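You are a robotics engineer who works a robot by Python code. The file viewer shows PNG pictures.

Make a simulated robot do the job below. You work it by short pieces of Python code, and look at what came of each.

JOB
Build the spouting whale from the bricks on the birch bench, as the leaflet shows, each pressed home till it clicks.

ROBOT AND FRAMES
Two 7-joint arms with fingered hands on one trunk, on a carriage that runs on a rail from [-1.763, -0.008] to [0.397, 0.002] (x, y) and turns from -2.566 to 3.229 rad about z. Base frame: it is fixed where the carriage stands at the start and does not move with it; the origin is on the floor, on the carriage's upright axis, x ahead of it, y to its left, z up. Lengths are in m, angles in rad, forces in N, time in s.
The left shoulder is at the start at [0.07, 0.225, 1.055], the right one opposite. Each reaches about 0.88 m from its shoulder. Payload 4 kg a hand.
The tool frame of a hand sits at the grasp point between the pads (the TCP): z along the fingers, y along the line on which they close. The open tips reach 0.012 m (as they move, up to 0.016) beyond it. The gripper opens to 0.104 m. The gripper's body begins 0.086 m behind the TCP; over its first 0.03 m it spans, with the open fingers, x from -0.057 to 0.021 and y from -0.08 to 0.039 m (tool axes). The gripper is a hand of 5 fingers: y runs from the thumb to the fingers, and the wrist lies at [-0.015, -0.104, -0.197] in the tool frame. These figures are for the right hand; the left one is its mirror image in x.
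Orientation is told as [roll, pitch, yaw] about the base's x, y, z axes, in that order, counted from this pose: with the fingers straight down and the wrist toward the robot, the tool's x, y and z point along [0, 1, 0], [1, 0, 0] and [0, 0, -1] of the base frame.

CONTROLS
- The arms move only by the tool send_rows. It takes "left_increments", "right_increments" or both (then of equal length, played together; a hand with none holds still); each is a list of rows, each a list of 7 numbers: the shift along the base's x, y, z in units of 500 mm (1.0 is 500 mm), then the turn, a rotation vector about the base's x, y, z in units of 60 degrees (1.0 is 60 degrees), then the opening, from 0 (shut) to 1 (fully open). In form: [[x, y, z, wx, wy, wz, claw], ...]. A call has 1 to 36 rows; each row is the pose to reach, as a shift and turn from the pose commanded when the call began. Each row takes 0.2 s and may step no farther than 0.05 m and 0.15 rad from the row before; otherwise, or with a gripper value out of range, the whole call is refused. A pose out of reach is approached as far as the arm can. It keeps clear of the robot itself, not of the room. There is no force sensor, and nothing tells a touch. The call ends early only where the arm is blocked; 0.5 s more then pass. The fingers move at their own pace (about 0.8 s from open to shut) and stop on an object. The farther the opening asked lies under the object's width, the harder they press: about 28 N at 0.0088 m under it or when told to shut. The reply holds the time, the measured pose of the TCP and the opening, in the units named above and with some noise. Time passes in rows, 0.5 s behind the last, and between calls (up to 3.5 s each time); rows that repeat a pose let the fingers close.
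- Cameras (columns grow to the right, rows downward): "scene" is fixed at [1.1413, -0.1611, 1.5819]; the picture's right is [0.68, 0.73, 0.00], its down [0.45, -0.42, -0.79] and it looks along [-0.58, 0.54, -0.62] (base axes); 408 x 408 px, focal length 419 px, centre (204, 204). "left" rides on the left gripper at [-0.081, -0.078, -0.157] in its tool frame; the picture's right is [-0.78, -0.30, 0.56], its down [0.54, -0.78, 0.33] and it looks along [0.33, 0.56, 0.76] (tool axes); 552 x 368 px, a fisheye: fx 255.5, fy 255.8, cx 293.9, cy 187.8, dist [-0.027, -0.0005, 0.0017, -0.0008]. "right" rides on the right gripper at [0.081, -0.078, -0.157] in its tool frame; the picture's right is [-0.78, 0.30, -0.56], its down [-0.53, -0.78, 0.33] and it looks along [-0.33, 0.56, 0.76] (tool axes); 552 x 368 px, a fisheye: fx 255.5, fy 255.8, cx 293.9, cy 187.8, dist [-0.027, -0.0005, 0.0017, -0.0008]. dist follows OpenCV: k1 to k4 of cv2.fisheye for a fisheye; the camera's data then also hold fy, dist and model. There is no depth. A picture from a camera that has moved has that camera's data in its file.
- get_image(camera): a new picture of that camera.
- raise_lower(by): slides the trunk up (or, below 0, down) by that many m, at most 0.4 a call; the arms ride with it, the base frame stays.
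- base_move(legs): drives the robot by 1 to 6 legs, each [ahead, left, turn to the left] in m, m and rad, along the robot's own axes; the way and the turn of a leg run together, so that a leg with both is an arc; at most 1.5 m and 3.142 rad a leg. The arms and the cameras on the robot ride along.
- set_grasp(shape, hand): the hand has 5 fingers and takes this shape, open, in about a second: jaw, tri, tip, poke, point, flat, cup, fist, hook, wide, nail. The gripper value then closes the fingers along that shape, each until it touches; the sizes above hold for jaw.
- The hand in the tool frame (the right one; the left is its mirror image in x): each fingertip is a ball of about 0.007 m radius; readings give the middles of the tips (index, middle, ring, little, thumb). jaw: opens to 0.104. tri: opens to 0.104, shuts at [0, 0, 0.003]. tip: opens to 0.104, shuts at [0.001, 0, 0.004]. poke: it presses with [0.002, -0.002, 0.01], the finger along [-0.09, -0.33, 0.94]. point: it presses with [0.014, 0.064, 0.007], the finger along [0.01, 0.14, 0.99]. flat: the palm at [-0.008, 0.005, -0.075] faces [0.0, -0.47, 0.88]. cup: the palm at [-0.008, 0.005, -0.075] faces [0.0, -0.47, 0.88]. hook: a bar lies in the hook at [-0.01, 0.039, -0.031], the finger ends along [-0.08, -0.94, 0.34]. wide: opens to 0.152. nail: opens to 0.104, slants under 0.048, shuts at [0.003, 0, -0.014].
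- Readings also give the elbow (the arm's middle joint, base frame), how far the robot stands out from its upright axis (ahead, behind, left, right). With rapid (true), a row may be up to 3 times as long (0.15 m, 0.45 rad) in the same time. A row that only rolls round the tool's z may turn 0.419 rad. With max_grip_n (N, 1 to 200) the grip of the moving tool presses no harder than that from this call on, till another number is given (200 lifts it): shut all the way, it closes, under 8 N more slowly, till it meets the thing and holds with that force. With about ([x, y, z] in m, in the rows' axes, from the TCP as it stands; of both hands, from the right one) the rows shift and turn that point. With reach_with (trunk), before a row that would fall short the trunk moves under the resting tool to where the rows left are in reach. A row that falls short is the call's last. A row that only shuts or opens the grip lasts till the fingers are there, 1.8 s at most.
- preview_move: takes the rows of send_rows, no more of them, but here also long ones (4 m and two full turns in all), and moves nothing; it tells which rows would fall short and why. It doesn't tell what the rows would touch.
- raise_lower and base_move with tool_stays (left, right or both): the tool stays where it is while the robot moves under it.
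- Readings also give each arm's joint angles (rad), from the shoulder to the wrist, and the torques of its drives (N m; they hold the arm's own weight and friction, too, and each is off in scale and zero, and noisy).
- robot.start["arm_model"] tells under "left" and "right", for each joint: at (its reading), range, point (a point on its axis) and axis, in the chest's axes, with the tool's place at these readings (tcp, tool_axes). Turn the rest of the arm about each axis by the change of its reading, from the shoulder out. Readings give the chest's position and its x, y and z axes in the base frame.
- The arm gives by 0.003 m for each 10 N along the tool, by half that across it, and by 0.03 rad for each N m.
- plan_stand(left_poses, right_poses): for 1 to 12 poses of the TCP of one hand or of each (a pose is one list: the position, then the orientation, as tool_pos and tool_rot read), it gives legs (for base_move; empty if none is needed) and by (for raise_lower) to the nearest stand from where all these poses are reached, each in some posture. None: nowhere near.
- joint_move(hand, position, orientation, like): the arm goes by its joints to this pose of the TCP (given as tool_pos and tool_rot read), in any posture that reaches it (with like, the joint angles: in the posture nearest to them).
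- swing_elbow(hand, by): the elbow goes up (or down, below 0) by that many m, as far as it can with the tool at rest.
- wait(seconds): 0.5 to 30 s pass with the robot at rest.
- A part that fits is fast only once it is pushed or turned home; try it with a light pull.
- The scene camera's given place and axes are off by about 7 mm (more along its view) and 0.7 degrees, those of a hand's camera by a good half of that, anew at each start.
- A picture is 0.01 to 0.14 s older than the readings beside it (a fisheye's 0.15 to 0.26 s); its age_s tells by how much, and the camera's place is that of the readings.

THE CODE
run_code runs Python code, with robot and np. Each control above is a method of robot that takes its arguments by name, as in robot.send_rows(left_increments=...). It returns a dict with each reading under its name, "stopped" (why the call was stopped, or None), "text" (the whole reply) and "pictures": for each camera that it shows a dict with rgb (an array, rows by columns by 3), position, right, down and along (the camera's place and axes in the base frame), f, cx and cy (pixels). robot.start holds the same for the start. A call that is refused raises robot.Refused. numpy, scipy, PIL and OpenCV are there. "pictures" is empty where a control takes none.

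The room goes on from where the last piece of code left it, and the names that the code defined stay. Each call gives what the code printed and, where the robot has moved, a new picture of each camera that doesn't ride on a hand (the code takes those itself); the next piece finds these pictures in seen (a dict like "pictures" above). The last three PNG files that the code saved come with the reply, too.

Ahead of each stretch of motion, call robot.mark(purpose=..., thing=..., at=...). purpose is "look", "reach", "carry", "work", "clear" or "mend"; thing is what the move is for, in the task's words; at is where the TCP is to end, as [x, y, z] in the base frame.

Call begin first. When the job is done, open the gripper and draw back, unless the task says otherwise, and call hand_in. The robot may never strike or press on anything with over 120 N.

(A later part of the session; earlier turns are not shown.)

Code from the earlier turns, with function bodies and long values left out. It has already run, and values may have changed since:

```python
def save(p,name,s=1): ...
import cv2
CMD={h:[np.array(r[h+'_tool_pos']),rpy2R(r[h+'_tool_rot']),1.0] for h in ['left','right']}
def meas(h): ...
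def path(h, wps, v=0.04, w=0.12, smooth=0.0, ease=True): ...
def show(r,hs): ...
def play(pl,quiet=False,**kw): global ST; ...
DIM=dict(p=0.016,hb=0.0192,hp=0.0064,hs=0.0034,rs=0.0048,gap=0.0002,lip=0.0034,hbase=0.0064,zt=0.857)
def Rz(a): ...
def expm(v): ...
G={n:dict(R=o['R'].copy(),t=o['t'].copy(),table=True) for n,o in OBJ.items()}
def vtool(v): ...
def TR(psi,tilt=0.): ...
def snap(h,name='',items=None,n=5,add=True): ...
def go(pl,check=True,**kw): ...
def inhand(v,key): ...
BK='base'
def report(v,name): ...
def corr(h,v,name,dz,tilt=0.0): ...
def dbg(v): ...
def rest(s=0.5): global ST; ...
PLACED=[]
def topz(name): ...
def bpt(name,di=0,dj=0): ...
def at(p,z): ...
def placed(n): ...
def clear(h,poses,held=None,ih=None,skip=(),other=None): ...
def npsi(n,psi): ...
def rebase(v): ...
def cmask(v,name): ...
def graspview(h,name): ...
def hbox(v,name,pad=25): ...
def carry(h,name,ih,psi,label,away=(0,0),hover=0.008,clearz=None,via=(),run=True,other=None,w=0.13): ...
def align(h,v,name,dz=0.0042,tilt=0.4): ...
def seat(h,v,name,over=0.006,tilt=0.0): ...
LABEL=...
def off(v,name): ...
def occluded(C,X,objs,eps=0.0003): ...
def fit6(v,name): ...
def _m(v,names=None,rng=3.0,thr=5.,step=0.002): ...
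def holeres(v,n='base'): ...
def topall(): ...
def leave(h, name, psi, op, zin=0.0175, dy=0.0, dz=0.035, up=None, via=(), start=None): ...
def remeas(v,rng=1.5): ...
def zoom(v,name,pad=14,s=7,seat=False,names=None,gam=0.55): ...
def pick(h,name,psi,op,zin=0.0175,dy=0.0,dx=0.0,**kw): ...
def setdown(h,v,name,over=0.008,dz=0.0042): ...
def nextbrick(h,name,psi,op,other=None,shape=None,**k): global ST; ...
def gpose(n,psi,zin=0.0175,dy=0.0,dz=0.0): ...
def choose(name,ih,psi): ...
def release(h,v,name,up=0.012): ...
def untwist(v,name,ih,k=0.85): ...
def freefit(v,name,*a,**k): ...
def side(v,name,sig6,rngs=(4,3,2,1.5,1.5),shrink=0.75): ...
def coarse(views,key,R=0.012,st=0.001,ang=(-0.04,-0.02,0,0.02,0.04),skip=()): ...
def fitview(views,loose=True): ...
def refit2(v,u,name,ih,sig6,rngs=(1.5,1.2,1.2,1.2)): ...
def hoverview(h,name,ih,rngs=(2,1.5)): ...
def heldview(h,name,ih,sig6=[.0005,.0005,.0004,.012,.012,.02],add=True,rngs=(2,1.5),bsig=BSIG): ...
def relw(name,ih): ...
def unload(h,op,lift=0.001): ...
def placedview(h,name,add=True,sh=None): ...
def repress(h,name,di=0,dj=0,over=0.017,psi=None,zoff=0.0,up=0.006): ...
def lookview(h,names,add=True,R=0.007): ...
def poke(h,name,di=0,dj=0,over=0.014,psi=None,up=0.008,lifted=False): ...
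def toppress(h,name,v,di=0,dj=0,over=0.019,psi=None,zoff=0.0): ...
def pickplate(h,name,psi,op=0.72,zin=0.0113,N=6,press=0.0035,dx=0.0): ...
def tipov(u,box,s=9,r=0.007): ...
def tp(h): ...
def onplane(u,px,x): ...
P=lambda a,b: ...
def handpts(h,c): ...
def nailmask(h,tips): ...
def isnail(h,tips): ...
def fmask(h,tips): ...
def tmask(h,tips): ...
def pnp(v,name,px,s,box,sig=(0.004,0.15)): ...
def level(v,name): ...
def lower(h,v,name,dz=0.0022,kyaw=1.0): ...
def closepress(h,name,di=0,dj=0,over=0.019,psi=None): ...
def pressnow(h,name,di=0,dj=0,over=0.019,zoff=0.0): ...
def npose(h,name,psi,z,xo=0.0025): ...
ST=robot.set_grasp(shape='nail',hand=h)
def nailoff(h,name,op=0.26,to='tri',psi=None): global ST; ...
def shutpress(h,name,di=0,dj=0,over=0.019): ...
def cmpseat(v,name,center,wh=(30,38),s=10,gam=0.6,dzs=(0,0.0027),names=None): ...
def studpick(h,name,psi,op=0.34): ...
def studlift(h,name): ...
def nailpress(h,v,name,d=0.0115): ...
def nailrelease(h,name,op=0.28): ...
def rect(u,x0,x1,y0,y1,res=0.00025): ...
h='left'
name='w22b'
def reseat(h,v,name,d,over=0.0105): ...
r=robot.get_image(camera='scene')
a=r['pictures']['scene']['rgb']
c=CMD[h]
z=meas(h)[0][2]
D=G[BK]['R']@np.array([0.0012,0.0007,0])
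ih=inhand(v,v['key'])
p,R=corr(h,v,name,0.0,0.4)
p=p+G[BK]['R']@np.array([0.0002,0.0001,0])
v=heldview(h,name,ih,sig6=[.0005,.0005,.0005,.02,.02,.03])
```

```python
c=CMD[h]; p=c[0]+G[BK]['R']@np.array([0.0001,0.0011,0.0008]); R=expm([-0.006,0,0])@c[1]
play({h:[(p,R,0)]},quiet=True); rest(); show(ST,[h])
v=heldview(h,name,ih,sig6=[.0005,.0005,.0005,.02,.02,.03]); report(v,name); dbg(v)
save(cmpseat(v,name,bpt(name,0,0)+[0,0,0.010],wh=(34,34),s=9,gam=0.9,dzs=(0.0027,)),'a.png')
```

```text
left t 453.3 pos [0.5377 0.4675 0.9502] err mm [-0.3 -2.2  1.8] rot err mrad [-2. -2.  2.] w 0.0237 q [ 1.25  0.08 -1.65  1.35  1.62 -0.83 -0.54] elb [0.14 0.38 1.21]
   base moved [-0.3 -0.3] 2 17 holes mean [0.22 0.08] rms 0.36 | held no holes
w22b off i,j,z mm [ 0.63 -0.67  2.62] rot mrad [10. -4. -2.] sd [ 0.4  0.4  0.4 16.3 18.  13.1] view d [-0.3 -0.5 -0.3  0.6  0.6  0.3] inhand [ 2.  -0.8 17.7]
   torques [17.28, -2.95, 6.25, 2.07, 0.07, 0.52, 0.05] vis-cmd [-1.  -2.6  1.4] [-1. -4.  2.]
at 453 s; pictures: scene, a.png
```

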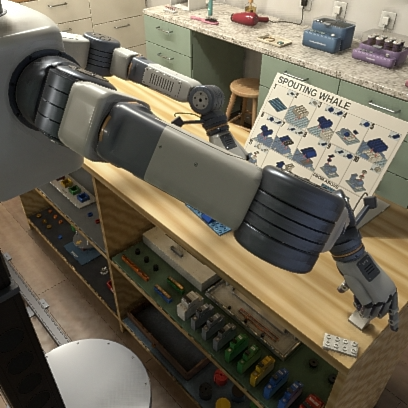

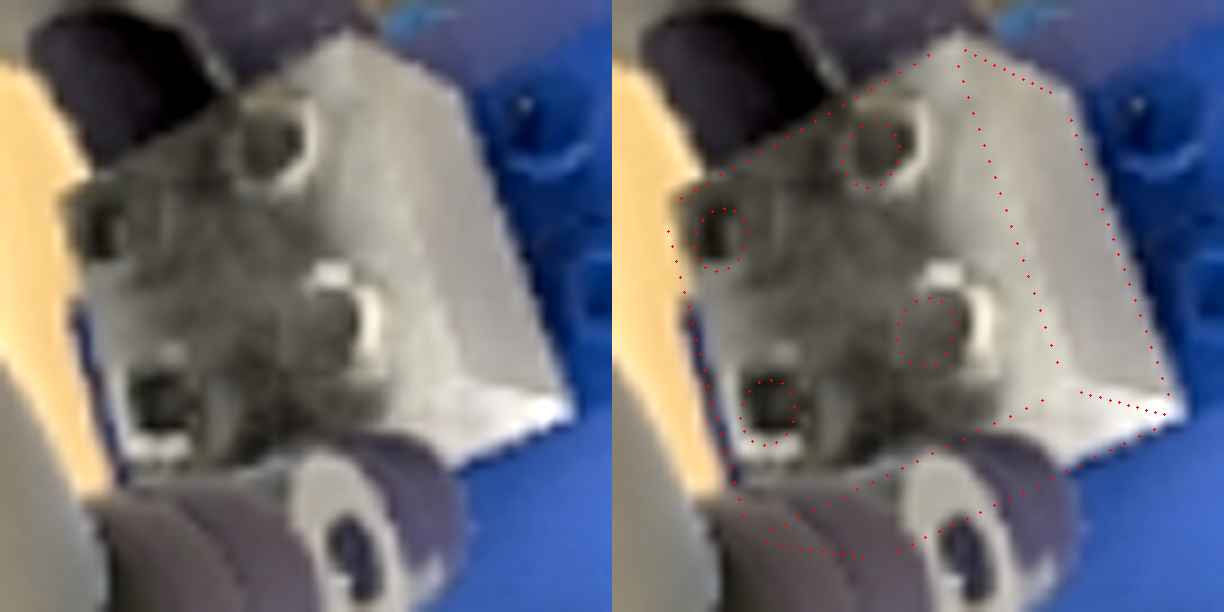

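```python
def toppress2(h,name,v,di=0,dj=0,over=0.017):
    c=CMD[h]; q=bpt(name,di,dj); zc=topz(name)+0.011
    robot.mark(purpose="work",thing=LABEL[name],at=list(at(q,zc)))
    op=relw(name,inhand(v,v['key'])); pl=unload(h,op); z0=pl[-1][0][2]; zu=max(zc+0.013,z0+0.008)
    pl+=[(at(c[0],z0+0.006),c[1],op+0.03),(at(c[0],zu-0.006),c[1],op+0.05),(at(q,zu),c[1],op+0.05),(at(q,zu),c[1],0.0)]
    play({h:pl},quiet=True); tp(h)
    if ST[h+'_gripper_width']>0.004: print('not shut'); return None
    return pressnow(h,name,di,dj,over)
v=toppress2(h,name,v,di=-0.001,dj=0.0,over=0.017)
if v: save(cmpseat(v,name,bpt(name,0,0)+[0,0,0.010],wh=(34,34),s=9,gam=0.9),'a.png')
```

```text
t 457.5 w 0.0001 [[-7.2, 3.5, 3.5], [6.9, 3.1, 3.8], [-0.1, -3.1, 2.0]] z 0.9781
left t 459.6 pos [0.5345 0.4674 0.9639] err mm [-0.3 -2.2 16.8] rot err mrad [  8. -10.   5.] w 0.0001 q [ 1.27  0.09 -1.65  1.37  1.62 -0.83 -0.53] elb [0.14 0.39 1.22]
   tips [[-9.0, 1.0, 3.0], [10.0, 1.0, 2.0], [0.0, 0.0, -0.0]] force ~56 N
   base moved [0.2 0.4] 1 15 holes mean [0.27 0.24] rms 0.45
w22b off i,j,z mm [ 0.71  0.52 -1.07] rot mrad [8. 4. 8.] sd [ 1.3  1.2  2.2 35.4 35.7 18. ] view d [-0.4 -0.1 -0.9 -0.8  0.5 -0.3] inhand [ 3.6  2.5 34.4]
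   depth: centre 1.16 corners {(-16, -16): 0.8, (-16, 16): 1.7, (16, -16): 0.6, (16, 16): 1.5} sd [ 0.5 16.5 12.5]
   torques [5.59, -1.56, -4.1, -0.85, -1.24, -0.28, -0.21] vis-cmd [-1.  -2.2 15.7] [  8. -10.   3.]
at 460 s; pictures: scene, a.png
```

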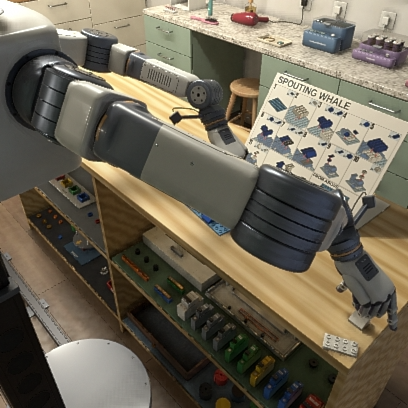

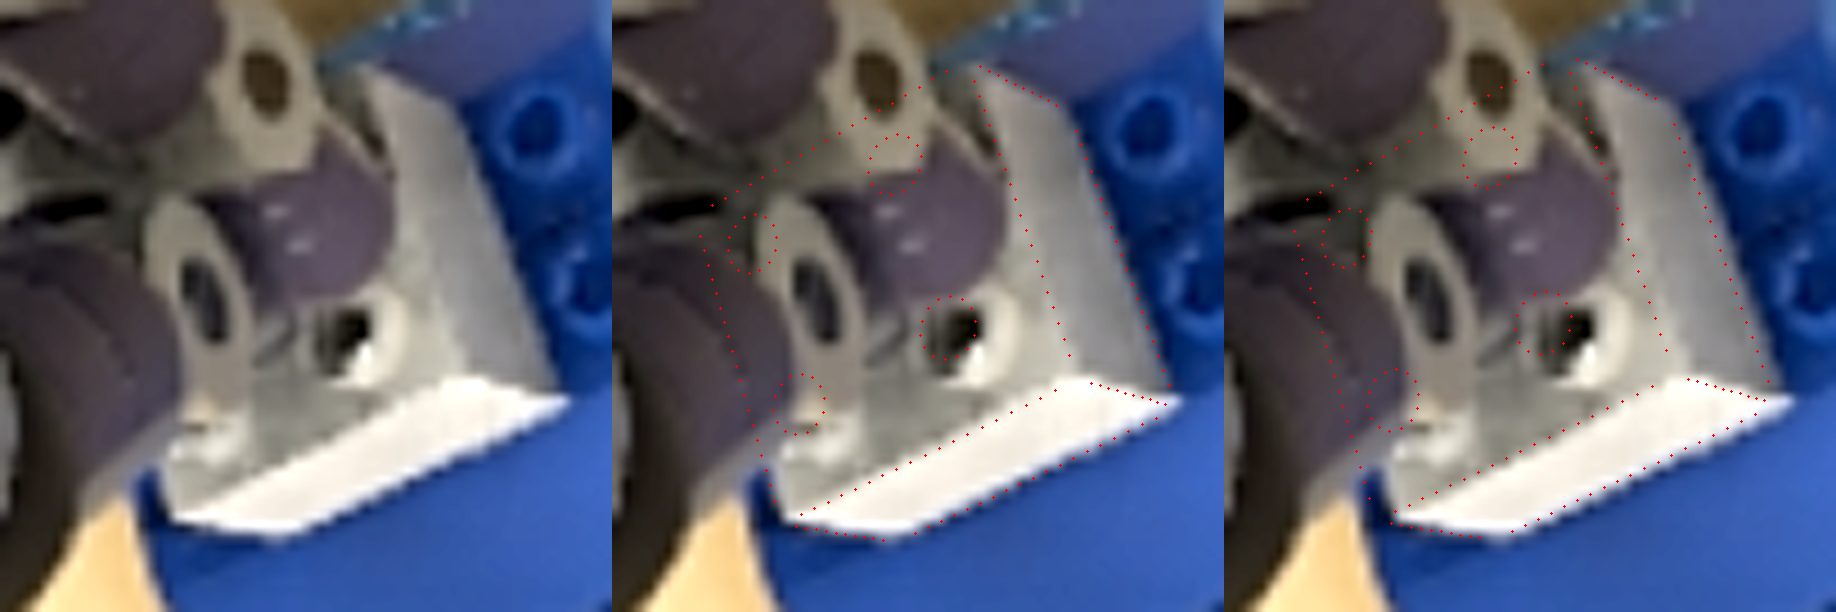

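```python
placed('w22b'); name='w22a'
vl=nextbrick('left','w22a',0.675,0.46)
if vl:
    save(vl['pic']['rgb'],'c.png')
    v,IH=pick(h,name,0.675,0.46,zin=0.0175)
    if v: save(zoom(v,name,gam=0.9),'a.png')
```

```text
left 18 rows, clearance mm: [('w22b', np.float64(6.4), 0), ('w22a', np.float64(21.4), 16), ('s24b', np.float64(25.6), 0), ('s24c', np.float64(25.9), 0)] other 245
left t 464.3 pos [-0.0144  0.4678  0.9107] err mm [ 0.6  0.6 -0.9] rot err mrad [ 3. -0.  2.] w 0.0485 q [ 1.06  1.32 -1.59  1.61  2.06 -0.61 -1.06] elb [-0.17  0.14  1.26]
view d [-0.1  0.2  0.9 -0.1  0.1  0. ] base moved [0. 0.] 0 no holes {'w22a': ([0.2, -0.5], -8)}
left 5 rows, clearance mm: [('table', np.float64(5.5), 4), ('w22a', np.float64(6.8), 2), ('bp_a', np.float64(404.7), 2), ('b22c', np.float64(405.4), 2)] other 794
left t 467.0 pos [-0.0141  0.4675  0.8749] err mm [ 0.6  0.7 -1.7] rot err mrad [-2.  4.  1.] w 0.0245 q [ 1.03  1.26 -1.64  1.53  2.13 -0.56 -1.16] elb [-0.16  0.15  1.25]
w22a moved [-0.6 -0.1 -0. ] [ 0.  0. 28.] inhand [ 0.  -2.3 16.6] view d [ 0.   0.   0.5 -0.  -0.  -0. ] tips [[-10.0, 19.0, 4.0], [9.0, 18.0, 4.0], [1.0, -22.0, 3.0]]
at 467 s; pictures: scene, c.png, a.png
```

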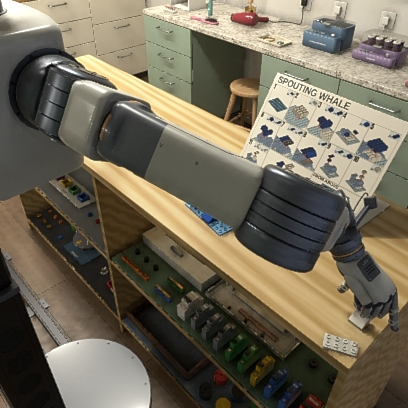

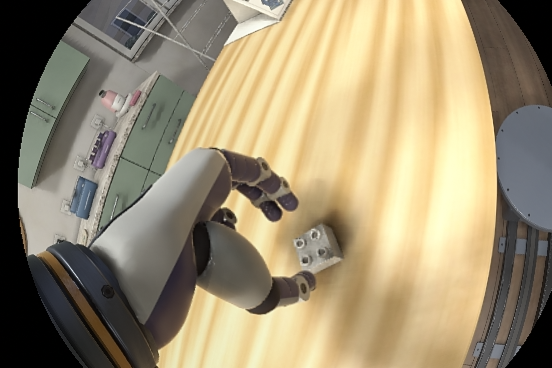

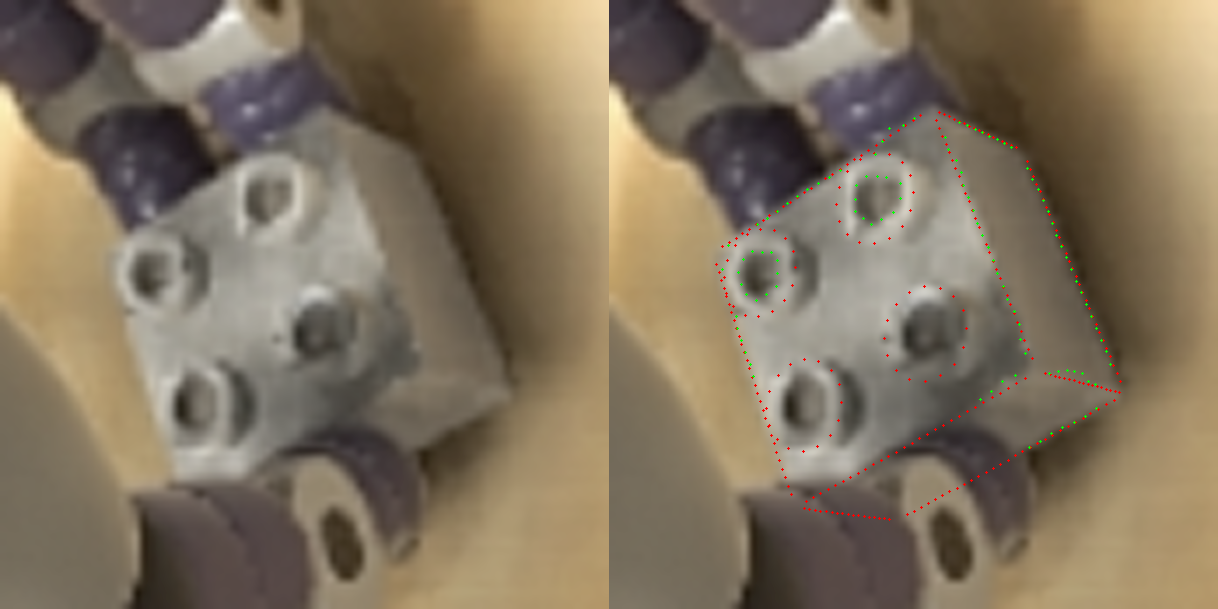

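```python
v=carry(h,name,IH,-0.12,LABEL[name],clearz=0.11,hover=0.0085)
if v: save(zoom(v,name,pad=34,s=6,names=PLACED+[name,'base'],gam=0.8),'b.png')
```

```text
left 20 rows, clearance mm: [('w22b', np.float64(4.1), 18), ('table', np.float64(7.7), 0), ('s24c', np.float64(23.3), 18), ('s24b', np.float64(23.3), 18)] other 239
left t 471.9 pos [0.5344 0.47   0.9739] err mm [-3.9  0.5  0.1] rot err mrad [ 5. -5. -3.] w 0.0217 q [ 1.32  0.09 -1.67  1.39  1.68 -0.84 -0.58] elb [0.13 0.39 1.23]
   base moved [-0.1  0.4] -1 17 holes mean [0.14 0.21] rms 0.42 | held 1 holes mean [0.21 0.21] rms 0.30
w22a off i,j,z mm [-3.77 -0.77  8.24] rot mrad [ 6. -3. -6.] sd [ 0.7  0.7  0.4 10.9 13.1 13.4] view d [-0.2 -0.9 -0.2 -0.6 -1.  -0.1] inhand [ 0.6 -2.2 16.6]
   torques [19.12, -1.67, 7.95, 2.26, 0.28, 0.59, 0.09] vis-cmd [-4.3 -0.6 -0.3] [ 5. -6. -3.]
at 472 s; pictures: scene, b.png
```

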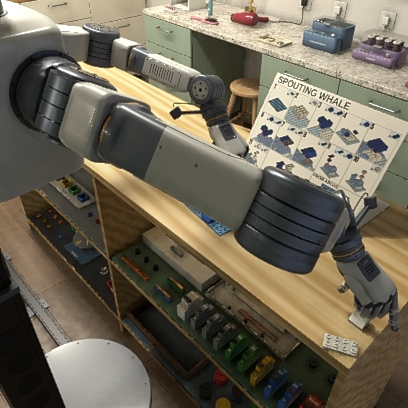

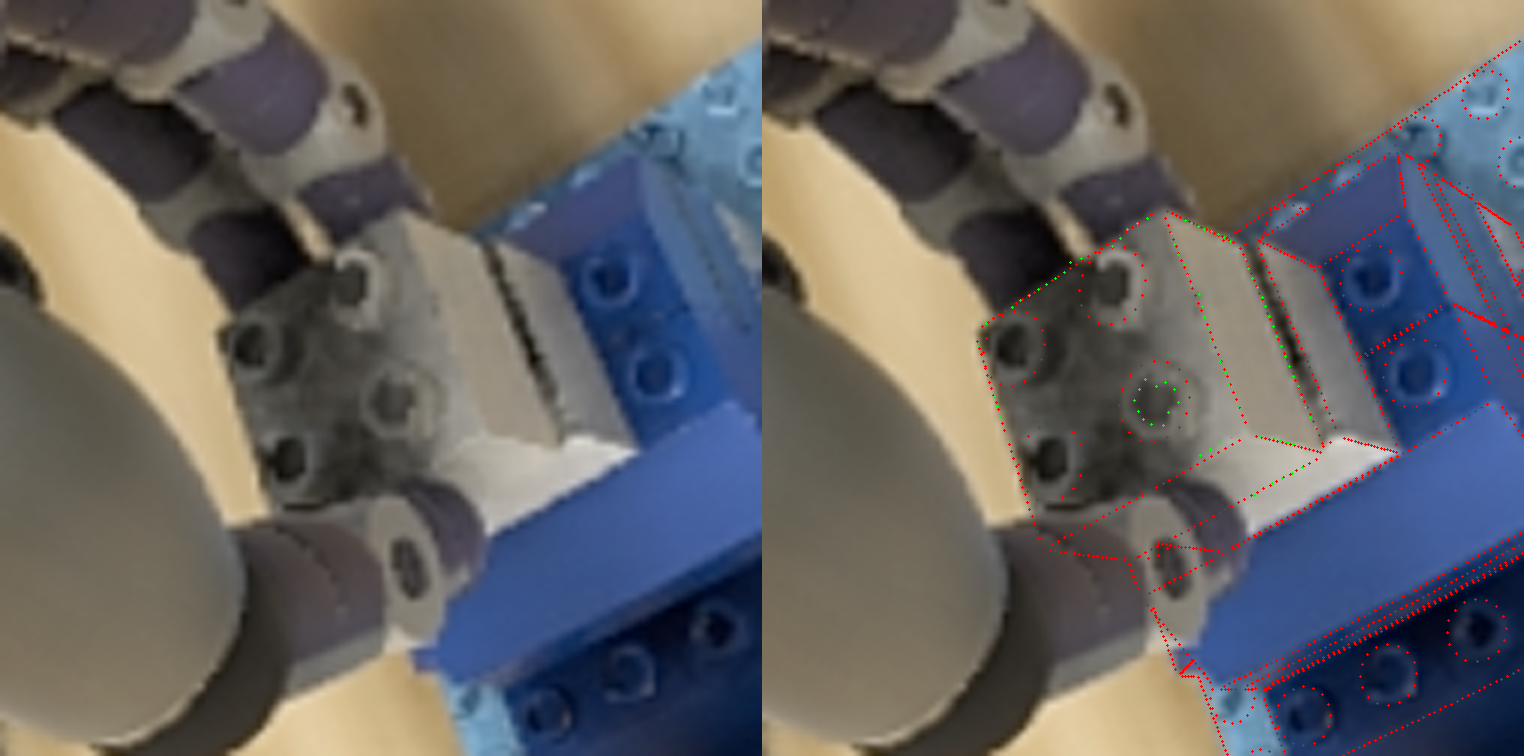

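```python
v,ok=setdown(h,v,name,over=0.0105)
print(ok)
save(cmpseat(v,name,bpt(name,0,0)+[0,0,0.004],wh=(36,34),s=9,gam=0.9),'a.png')
```

```text
base moved [0.2 0.2] -1 17 holes mean [0.14 0.17] rms 0.34 | held no holes
w22a off i,j,z mm [ 0.87 -0.09  4.66] rot mrad [ -8.   5. -39.] sd [ 0.7  0.7  0.4 12.  13.6 14.4] view d [-0.2 -0.4 -0.7 -0.1 -0.3 -1.2] inhand [ 0.6 -2.2 16.7]
   torques [18.9, -1.75, 7.89, 2.14, 0.28, 0.56, 0.09] vis-cmd [1.1 0.2 0.5] [-6.  4.  0.]
   base moved [ 0.5 -0.2] 0 15 holes mean [0.18 0.16] rms 0.36 | held 1 holes mean [0.24 0.07] rms 0.25
w22a off i,j,z mm [0.93 0.09 4.43] rot mrad [ -5.   2. -11.] sd [ 0.7  0.7  0.4 11.  13.1 14.4] view d [-0.1 -0.  -0.6  0.3 -1.1 -0.2] inhand [ 0.6 -2.2 16.8]
   torques [18.35, -2.5, 8.02, 2.22, 0.25, 0.59, 0.09] vis-cmd [ 1.3 -0.2  0.3] [ 4. -4. -4.]
left t 476.3 pos [0.5412 0.4684 0.9633] err mm [ 2.7 -1.1  8.4] rot err mrad [ 3. -4.  1.] w 0.0223 q [ 1.3   0.09 -1.68  1.39  1.62 -0.79 -0.5 ] elb [0.14 0.39 1.22]
   base moved [ 1.  -0.8] 0 17 holes mean [0.21 0.17] rms 0.40 | held 1 holes mean [0.41 0.18] rms 0.45
w22a off i,j,z mm [ 0.92  0.55 -1.58] rot mrad [-0. -6.  6.] sd [ 0.8  0.8  1.1 16.7 23.1 14.7] view d [ 0.1 -1.1 -0.2 -0.3  0.2  0.8] inhand [ 1.8 -2.9 15.9]
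   torques [12.43, -1.09, 2.71, 1.38, -0.14, -0.26, 0.09] vis-cmd [ 2.5 -1.6  8.1] [ 4. -4.  2.]
   depth: centre -0.55 corners {(-16, -16): -0.4, (-16, 16): -0.5, (16, -16): -0.6, (16, 16): -0.7} sd [ 0.4 10.8 17.3]
True
at 476 s; pictures: scene, a.png
```

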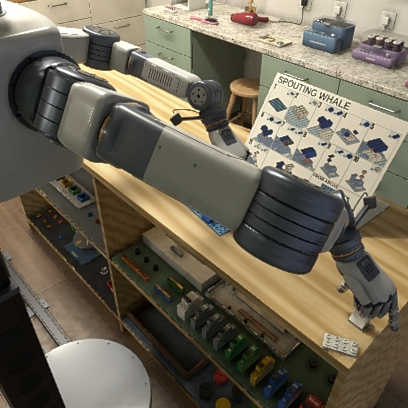

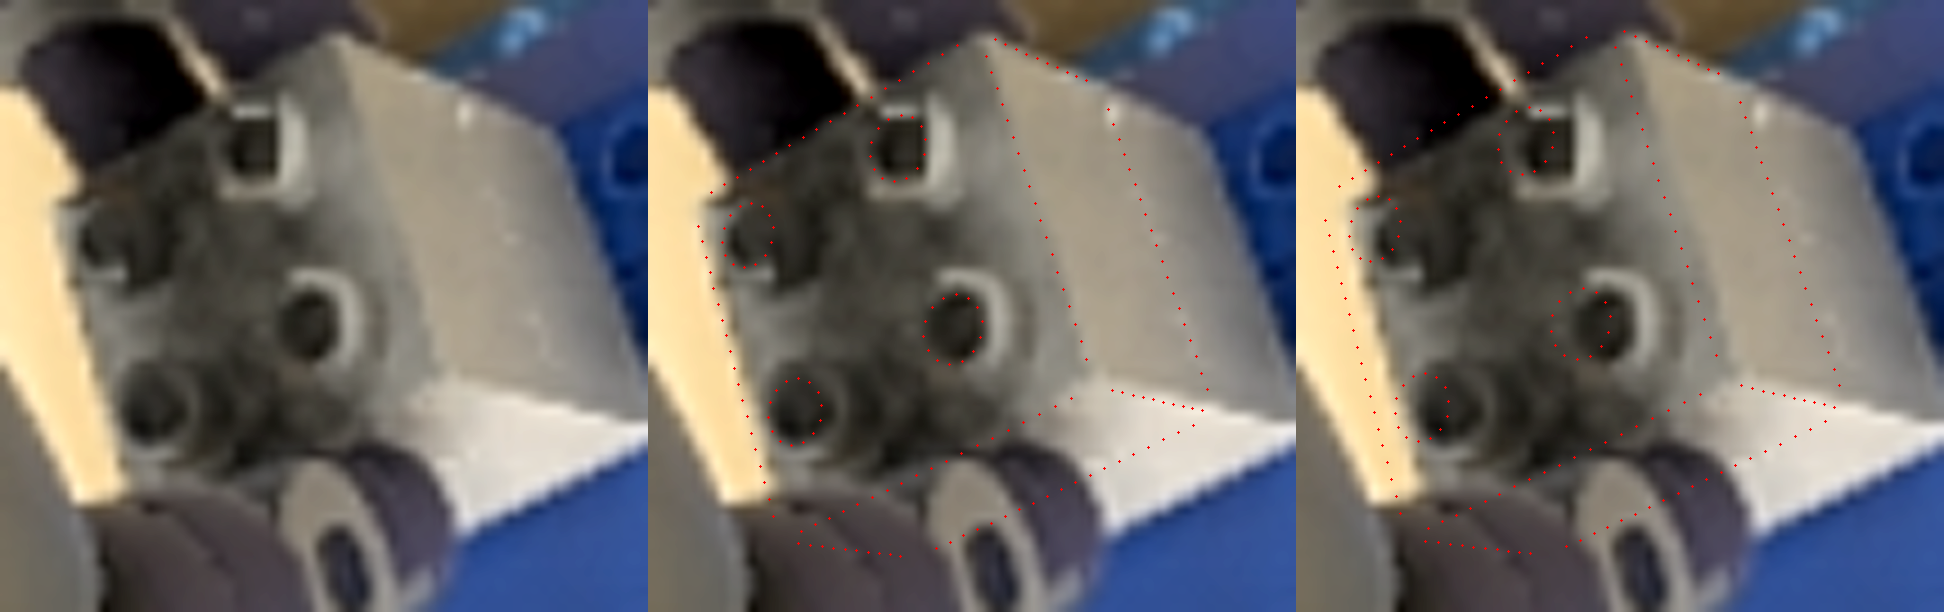

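```python
c=CMD[h]; z=meas(h)[0][2]; v0=v
robot.mark(purpose="work",thing=LABEL[name],at=list(at(c[0],z+0.004)))
play({h:[(at(c[0],(z+c[0][2])/2),c[1],0),(at(c[0],z+0.0015),c[1],0),(at(c[0],z+0.0055),c[1],0)]},quiet=True); rest(); show(ST,[h])
u=snap(h,add=False)
b=[255,130,420,290]
f=lambda w: (255*(cv2.resize(np.clip(w['pic']['rgb'][b[1]:b[3],b[0]:b[2]],0,255),None,fx=5,fy=5,interpolation=cv2.INTER_CUBIC).clip(0,255)/255.)**0.7).astype(np.uint8)
save(np.hstack([f(v0),f(u)]),'a.png')
```

```text
left t 477.9 pos [0.541  0.4706 0.9687] err mm [ 2.5  1.1 -0.1] rot err mrad [-5.  0.  4.] w 0.0219 q [ 1.32  0.09 -1.69  1.39  1.64 -0.79 -0.5 ] elb [0.14 0.39 1.23]
at 478 s; pictures: scene, a.png
```

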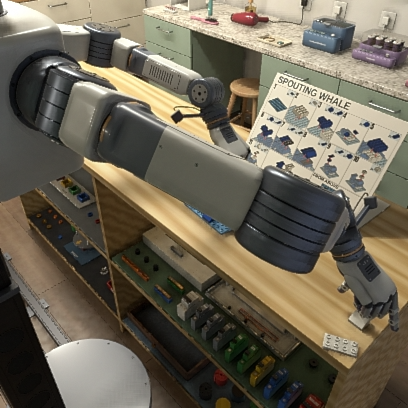

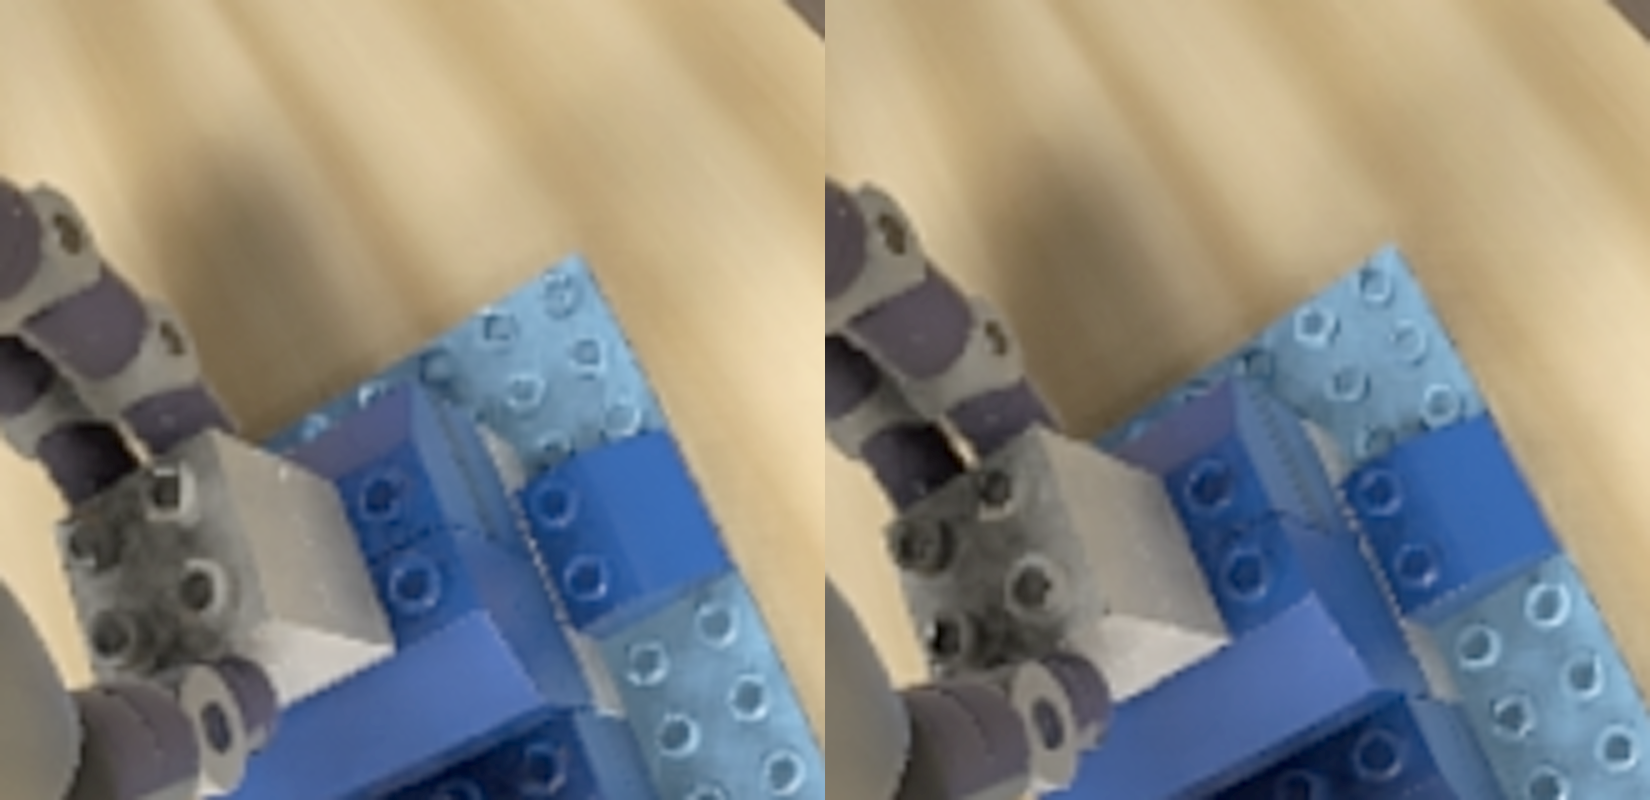

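```python
c=CMD[h]; op=relw(name,inhand(v0,v0['key'])); zs=z+0.0005; placed(name)
pl=[(at(c[0],z+0.0025),c[1],0),(at(c[0],zs),c[1],0),(at(c[0],zs),c[1],0),(at(c[0],zs),c[1],op),(at(c[0],zs),c[1],op),(at(c[0],zs+0.012),c[1],op)]
CMD[h]=list(pl[-1]); pk=np.array([0.33,0.575,DIM['zt']+0.10])
rest_=path(h,[(at(c[0],zs+0.035),c[1],op+0.1,0.03),(at(c[0]+0.55*(pk-c[0]),zs+0.035),TR(-0.15),0.9),(pk,TR(-0.2),1.0)],smooth=0.8,v=0.045)
cl=clear(h,rest_); CMD[h]=c
robot.mark(purpose="clear",thing=LABEL[name],at=list(pk))
if min(cl.values())>0.001 and go({h:pl+rest_+[rest_[-1]]}):
    rest(); vl=lookview('left',[],add=False); save(vl['pic']['rgb'],'b.png'); save(zoom(vl,'base',pad=40,s=4,names=PLACED+['base']),'c.png')
```

```text
left 8 rows, clearance mm: [('w22a', np.float64(3.8), 0), ('w22b', np.float64(17.5), 0), ('s24b', np.float64(33.7), 0), ('s24c', np.float64(34.1), 0)] other 239
left t 481.7 pos [0.3274 0.5741 0.9594] err mm [-2.6 -0.9  0.3] rot err mrad [-5.  2.  5.] w 0.1012 q [ 1.26  0.41 -1.52  1.16  1.95 -1.11 -1.23] elb [0.04 0.36 1.22]
view d [ 0.2  0.3  0.5 -0.5 -0.4  0.3] base moved [-0.4 -1. ] 42 no holes {}
at 482 s; pictures: scene, b.png, c.png
```

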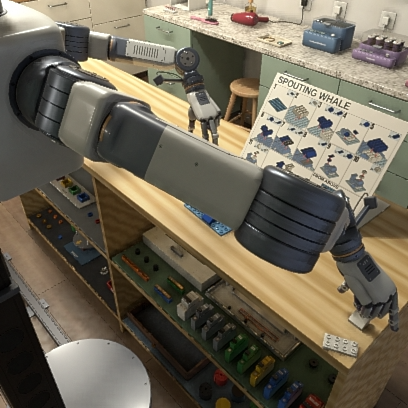

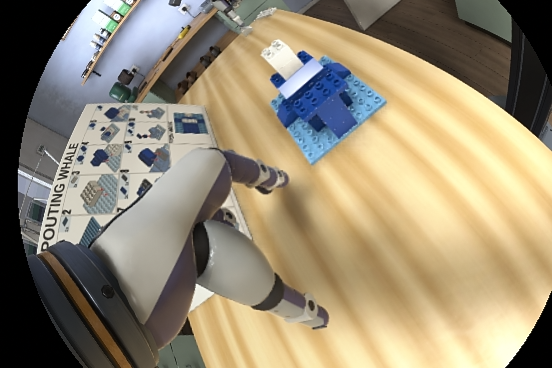

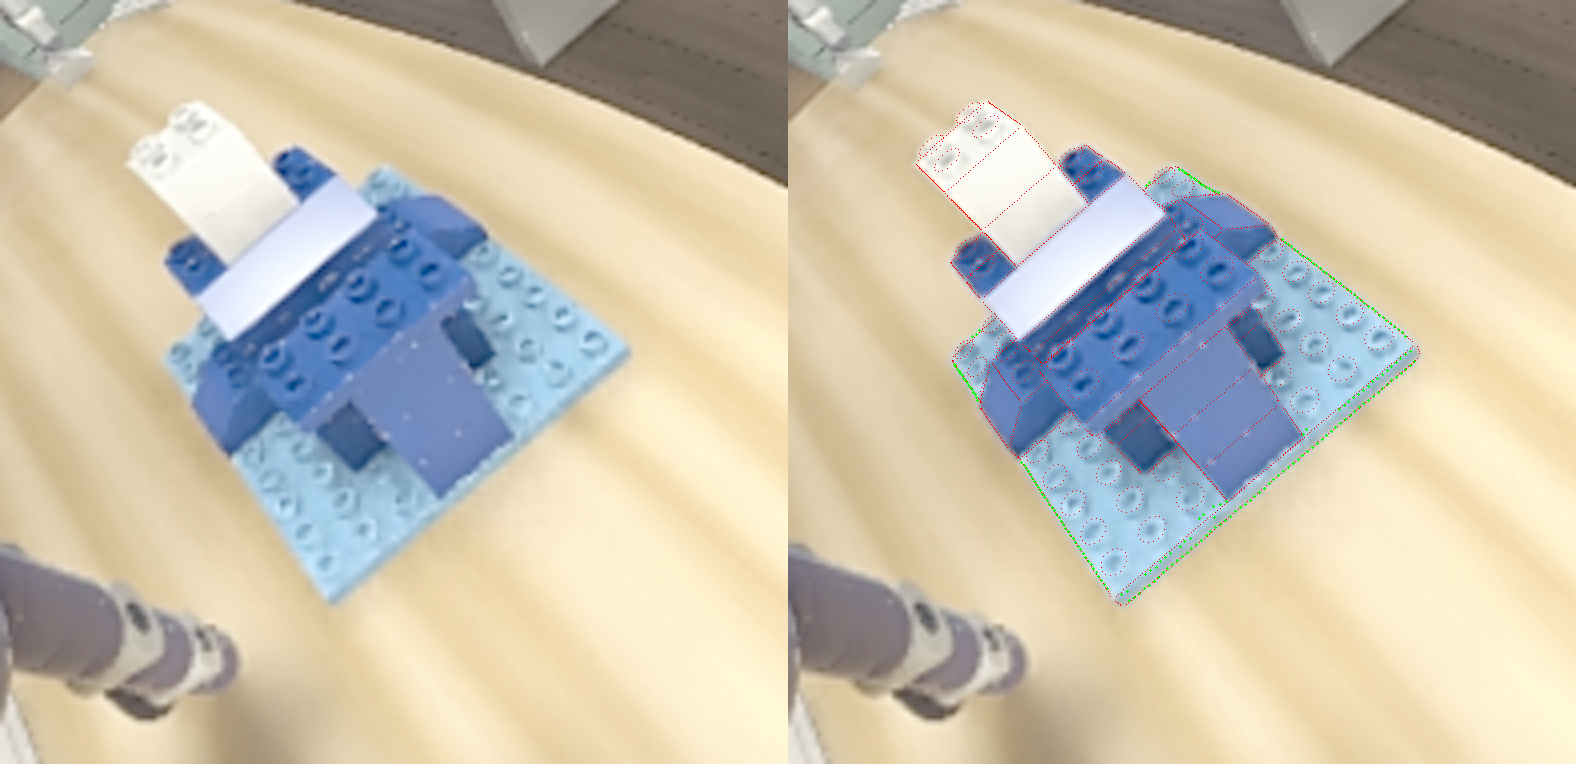

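```python
h='right'; name='ws'
rest(); vr=lookview(h,[name],add=False)
c=CMD[h]; p,R=gpose(name,npsi(name,-0.05),0.018)
robot.mark(purpose="reach",thing=LABEL[name],at=list(p))
play({h:[(at((c[0]+p)/2,c[0][2]-0.003),R,0.72),(at(p,c[0][2]-0.007),R,0.48),(at(p,c[0][2]-0.012),R,0.48)]},quiet=True,max_grip_n=200); tp(h)
u=snap(h,add=False); print(np.round((vtool(u)[0]-CMD[h][0])*1000,1)); CMD[h][0]=vtool(u)[0].copy()
v,IH=pick(h,name,-0.05,0.48,zin=0.018)
if v:
    save(zoom(v,name,gam=0.9),'a.png'); print(np.round(vtool(v)[1].T@(G[v['key']]['t']+[0,0,0.014]-vtool(v)[0])*1000,1))
```

```text
view d [-0.1  0.1  0.7 -0.1  0.  -0. ] base moved [0. 0.] 0 no holes {'ws': ([-0.1, -0.4], 4)}
  t 483.9 w 0.0540 [[0.1, 31.7, 3.5], [-8.7, -4.2, -47.7], [-0.4, -37.1, 2.7]] z 0.8996
[-3.2  0.5 -1. ]
right 5 rows, clearance mm: [('table', np.float64(6.0), 4), ('ws', np.float64(7.9), 2), ('wp', np.float64(36.9), 4), ('s24b', np.float64(271.1), 3)] other 448
right t 486.9 pos [0.9718 0.4303 0.8788] err mm [ 0.7 -0.6  1.8] rot err mrad [ 1. -1. -1.] w 0.0223 q [ 0.98  1.4  -1.67  1.67  0.69 -1.2   2.39] elb [0.94 0.15 1.27]
ws moved [ 1.6  0.1 -0. ] [-0. -1.  4.] inhand [-2.1  0.1 19.2] view d [-0.  -0.   0.   0.   0.1  0. ] tips [[0.0, 19.0, 4.0], [-8.0, -3.0, -55.0], [0.0, -21.0, 3.0]]
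[-0.3  0.1  5.4]
at 487 s; pictures: scene, a.png
```

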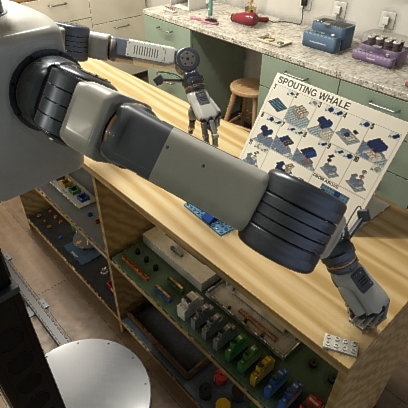

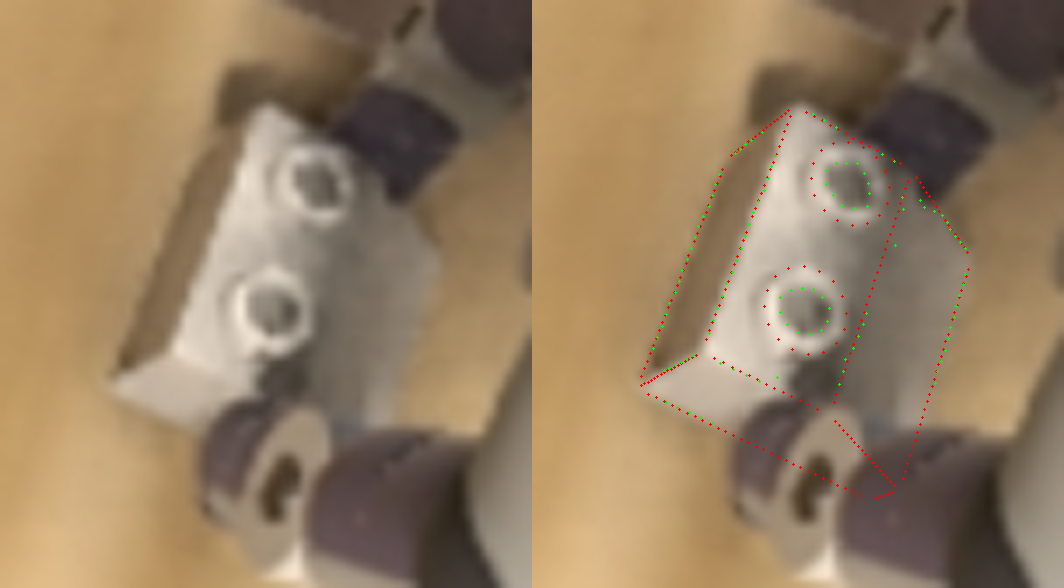

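```python
v=carry(h,name,IH,1.49,LABEL[name],away=(0.014,0),hover=0.008)
if v: save(zoom(v,name,pad=36,s=6,names=PLACED+[name,'base'],gam=0.8),'a.png')
```

```text
right 18 rows, clearance mm: [('base', np.float64(3.6), 16), ('table', np.float64(10.6), 0), ('w24a', np.float64(14.4), 16), ('w24b', np.float64(14.4), 16)] other 194
right t 491.1 pos [0.5975 0.4653 0.894 ] err mm [-1.7  0.7  1.2] rot err mrad [-0. -2.  2.] w 0.0226 q [ 1.05  1.08 -1.77  2.12  0.26 -1.    1.7 ] elb [0.89 0.24 1.22]
   base moved [0.9 0.4] 1 18 holes mean [-0.33  0.04] rms 0.42 | held no holes
ws off i,j,z mm [10.95 -0.27  8.14] rot mrad [-2. -4.  9.] sd [ 0.8  0.8  0.4 12.8 10.4 16.1] view d [ 0.8 -0.3 -0.7  1.1 -2.3  0. ] inhand [-1.3  0.2 19.4]
   torques [10.65, 6.13, 5.12, 2.85, -0.56, -0.17, 0.02] vis-cmd [-1.5  0.2  0.2] [ 0. -4.  3.]
at 491 s; pictures: scene, a.png
```

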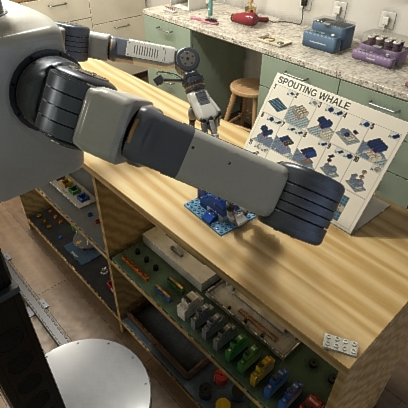

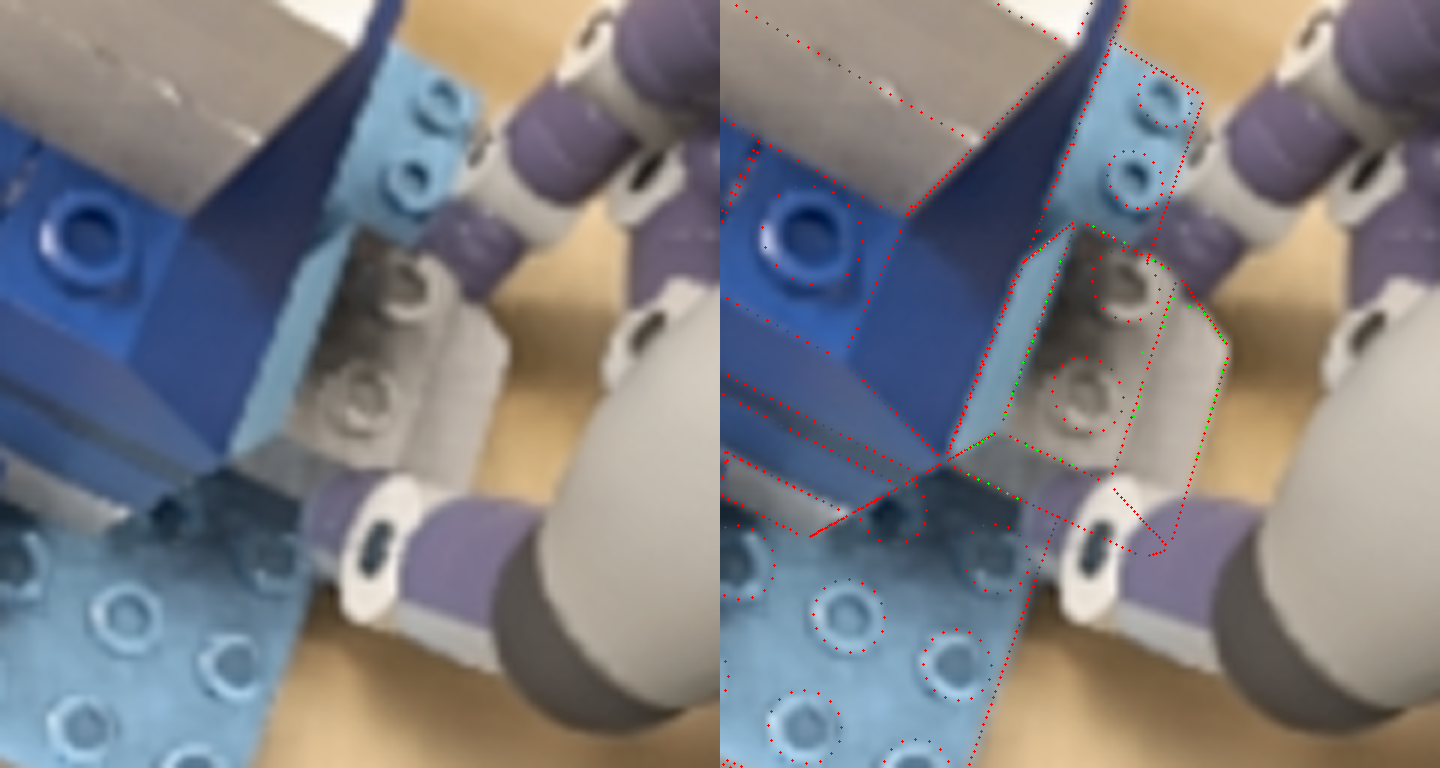

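```python
IH=inhand(v,v['key']); c=CMD[h]; p,R=corr(h,v,name,0.0052,0.4)
play({h:[(at(c[0]+0.65*(p-c[0]),c[0][2]-0.001),R,0),(at(p,p[2]+0.001),R,0),(p,R,0)]},quiet=True); rest()
v=heldview(h,name,IH,sig6=[.0005,.0005,.0004,.012,.012,.02]); report(v,name); dbg(v); rebase(v)
save(zoom(v,name,pad=30,s=7,names=PLACED+[name,'base'],gam=0.7),'a.png')
```

```text
base moved [0.4 0.1] 0 17 holes mean [-0.32  0.16] rms 0.42 | held no holes
ws off i,j,z mm [ 0.97 -0.49  4.39] rot mrad [-2. -4. -3.] sd [ 0.5  0.5  0.4 11.9 11.4 18.4] view d [ 1.1  0.3  0.2 -0.5 -2.4  0.1] inhand [-1.   0.1 19.5]
   torques [10.7, 5.27, 5.2, 2.98, -0.6, -0.1, 0.08] vis-cmd [ 1.7 -0.4 -0.7] [-1. -2. -0.]
at 493 s; pictures: scene, a.png
```

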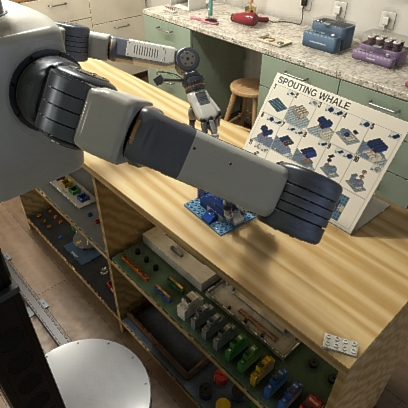

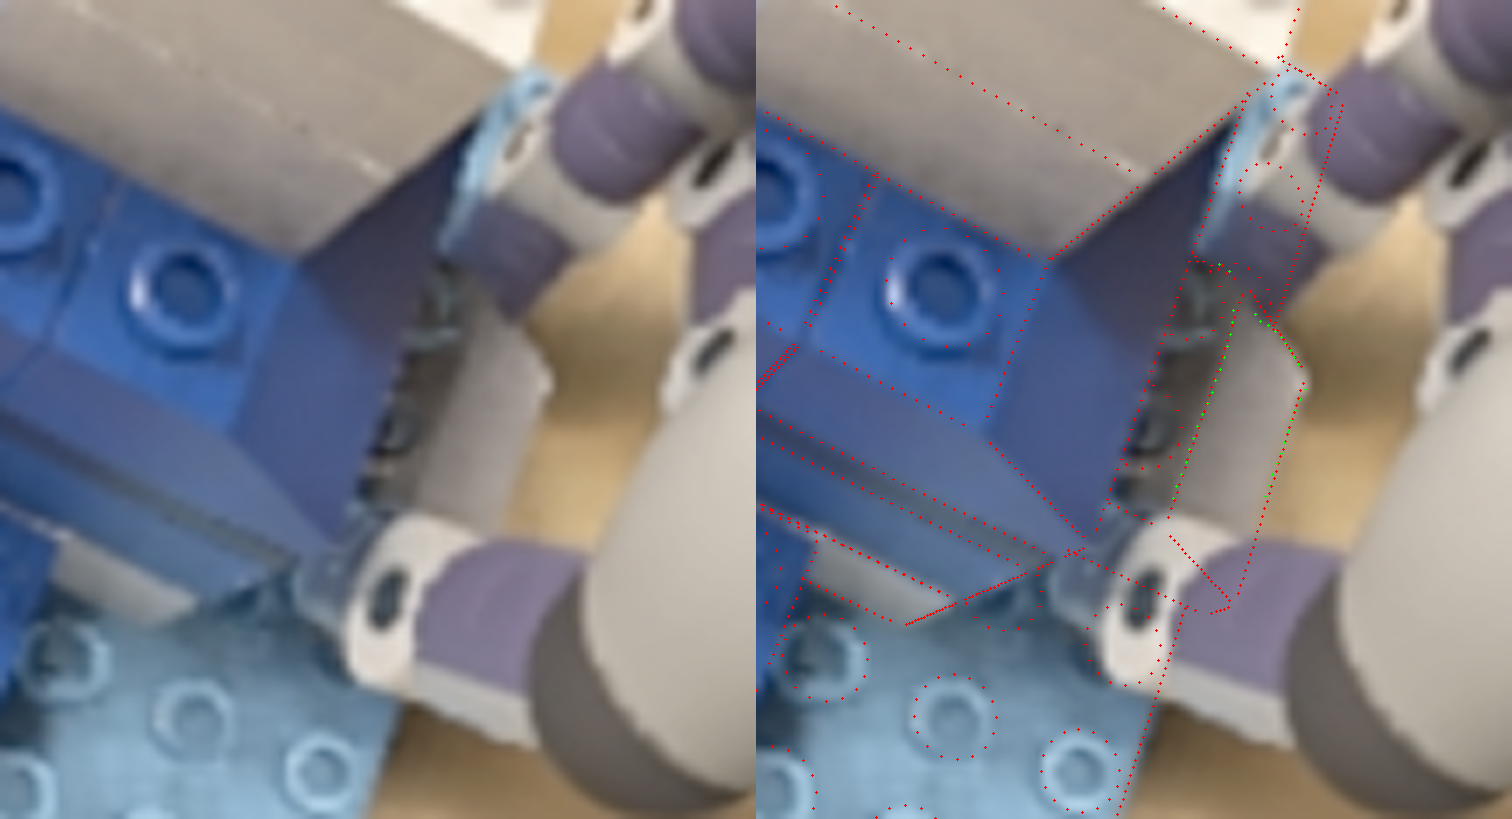

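```python
IH=inhand(v,v['key']); p,R=corr(h,v,name,0.0,0.3)
robot.mark(purpose="work",thing=LABEL[name],at=list(p))
play({h:[(p+[0,0,d],R,0) for d in (0.0045,0.003,0.0005)]},quiet=True); rest(); show(ST,[h])
v=heldview(h,name,IH,sig6=[.0005,.0005,.0005,.015,.015,.02]); report(v,name); dbg(v)
save(zoom(v,name,pad=30,s=7,names=PLACED+[name,'base'],gam=0.7),'a.png')
```

```text
right t 493.9 pos [0.5864 0.4663 0.8863] err mm [-1.3  0.3  0.9] rot err mrad [0. 5. 1.] w 0.0229 q [ 1.03  1.04 -1.76  2.1   0.24 -1.01  1.72] elb [0.89 0.25 1.21]
   base moved [-1.3 -0. ] -2 16 holes mean [-0.38  0.18] rms 0.49 | held no holes
ws off i,j,z mm [0.72 0.36 1.87] rot mrad [-1.  1.  4.] sd [ 0.5  0.5  0.5 14.9 14.4 18.6] view d [ 0.7 -0.1  0.4  1.  -4.  -0. ] inhand [-0.8  0.1 19.6]
   torques [9.73, 7.04, 4.09, 2.0, -0.31, -0.6, -0.07] vis-cmd [-0.3  0.1  1.4] [1. 1. 0.]
at 494 s; pictures: scene, a.png
```

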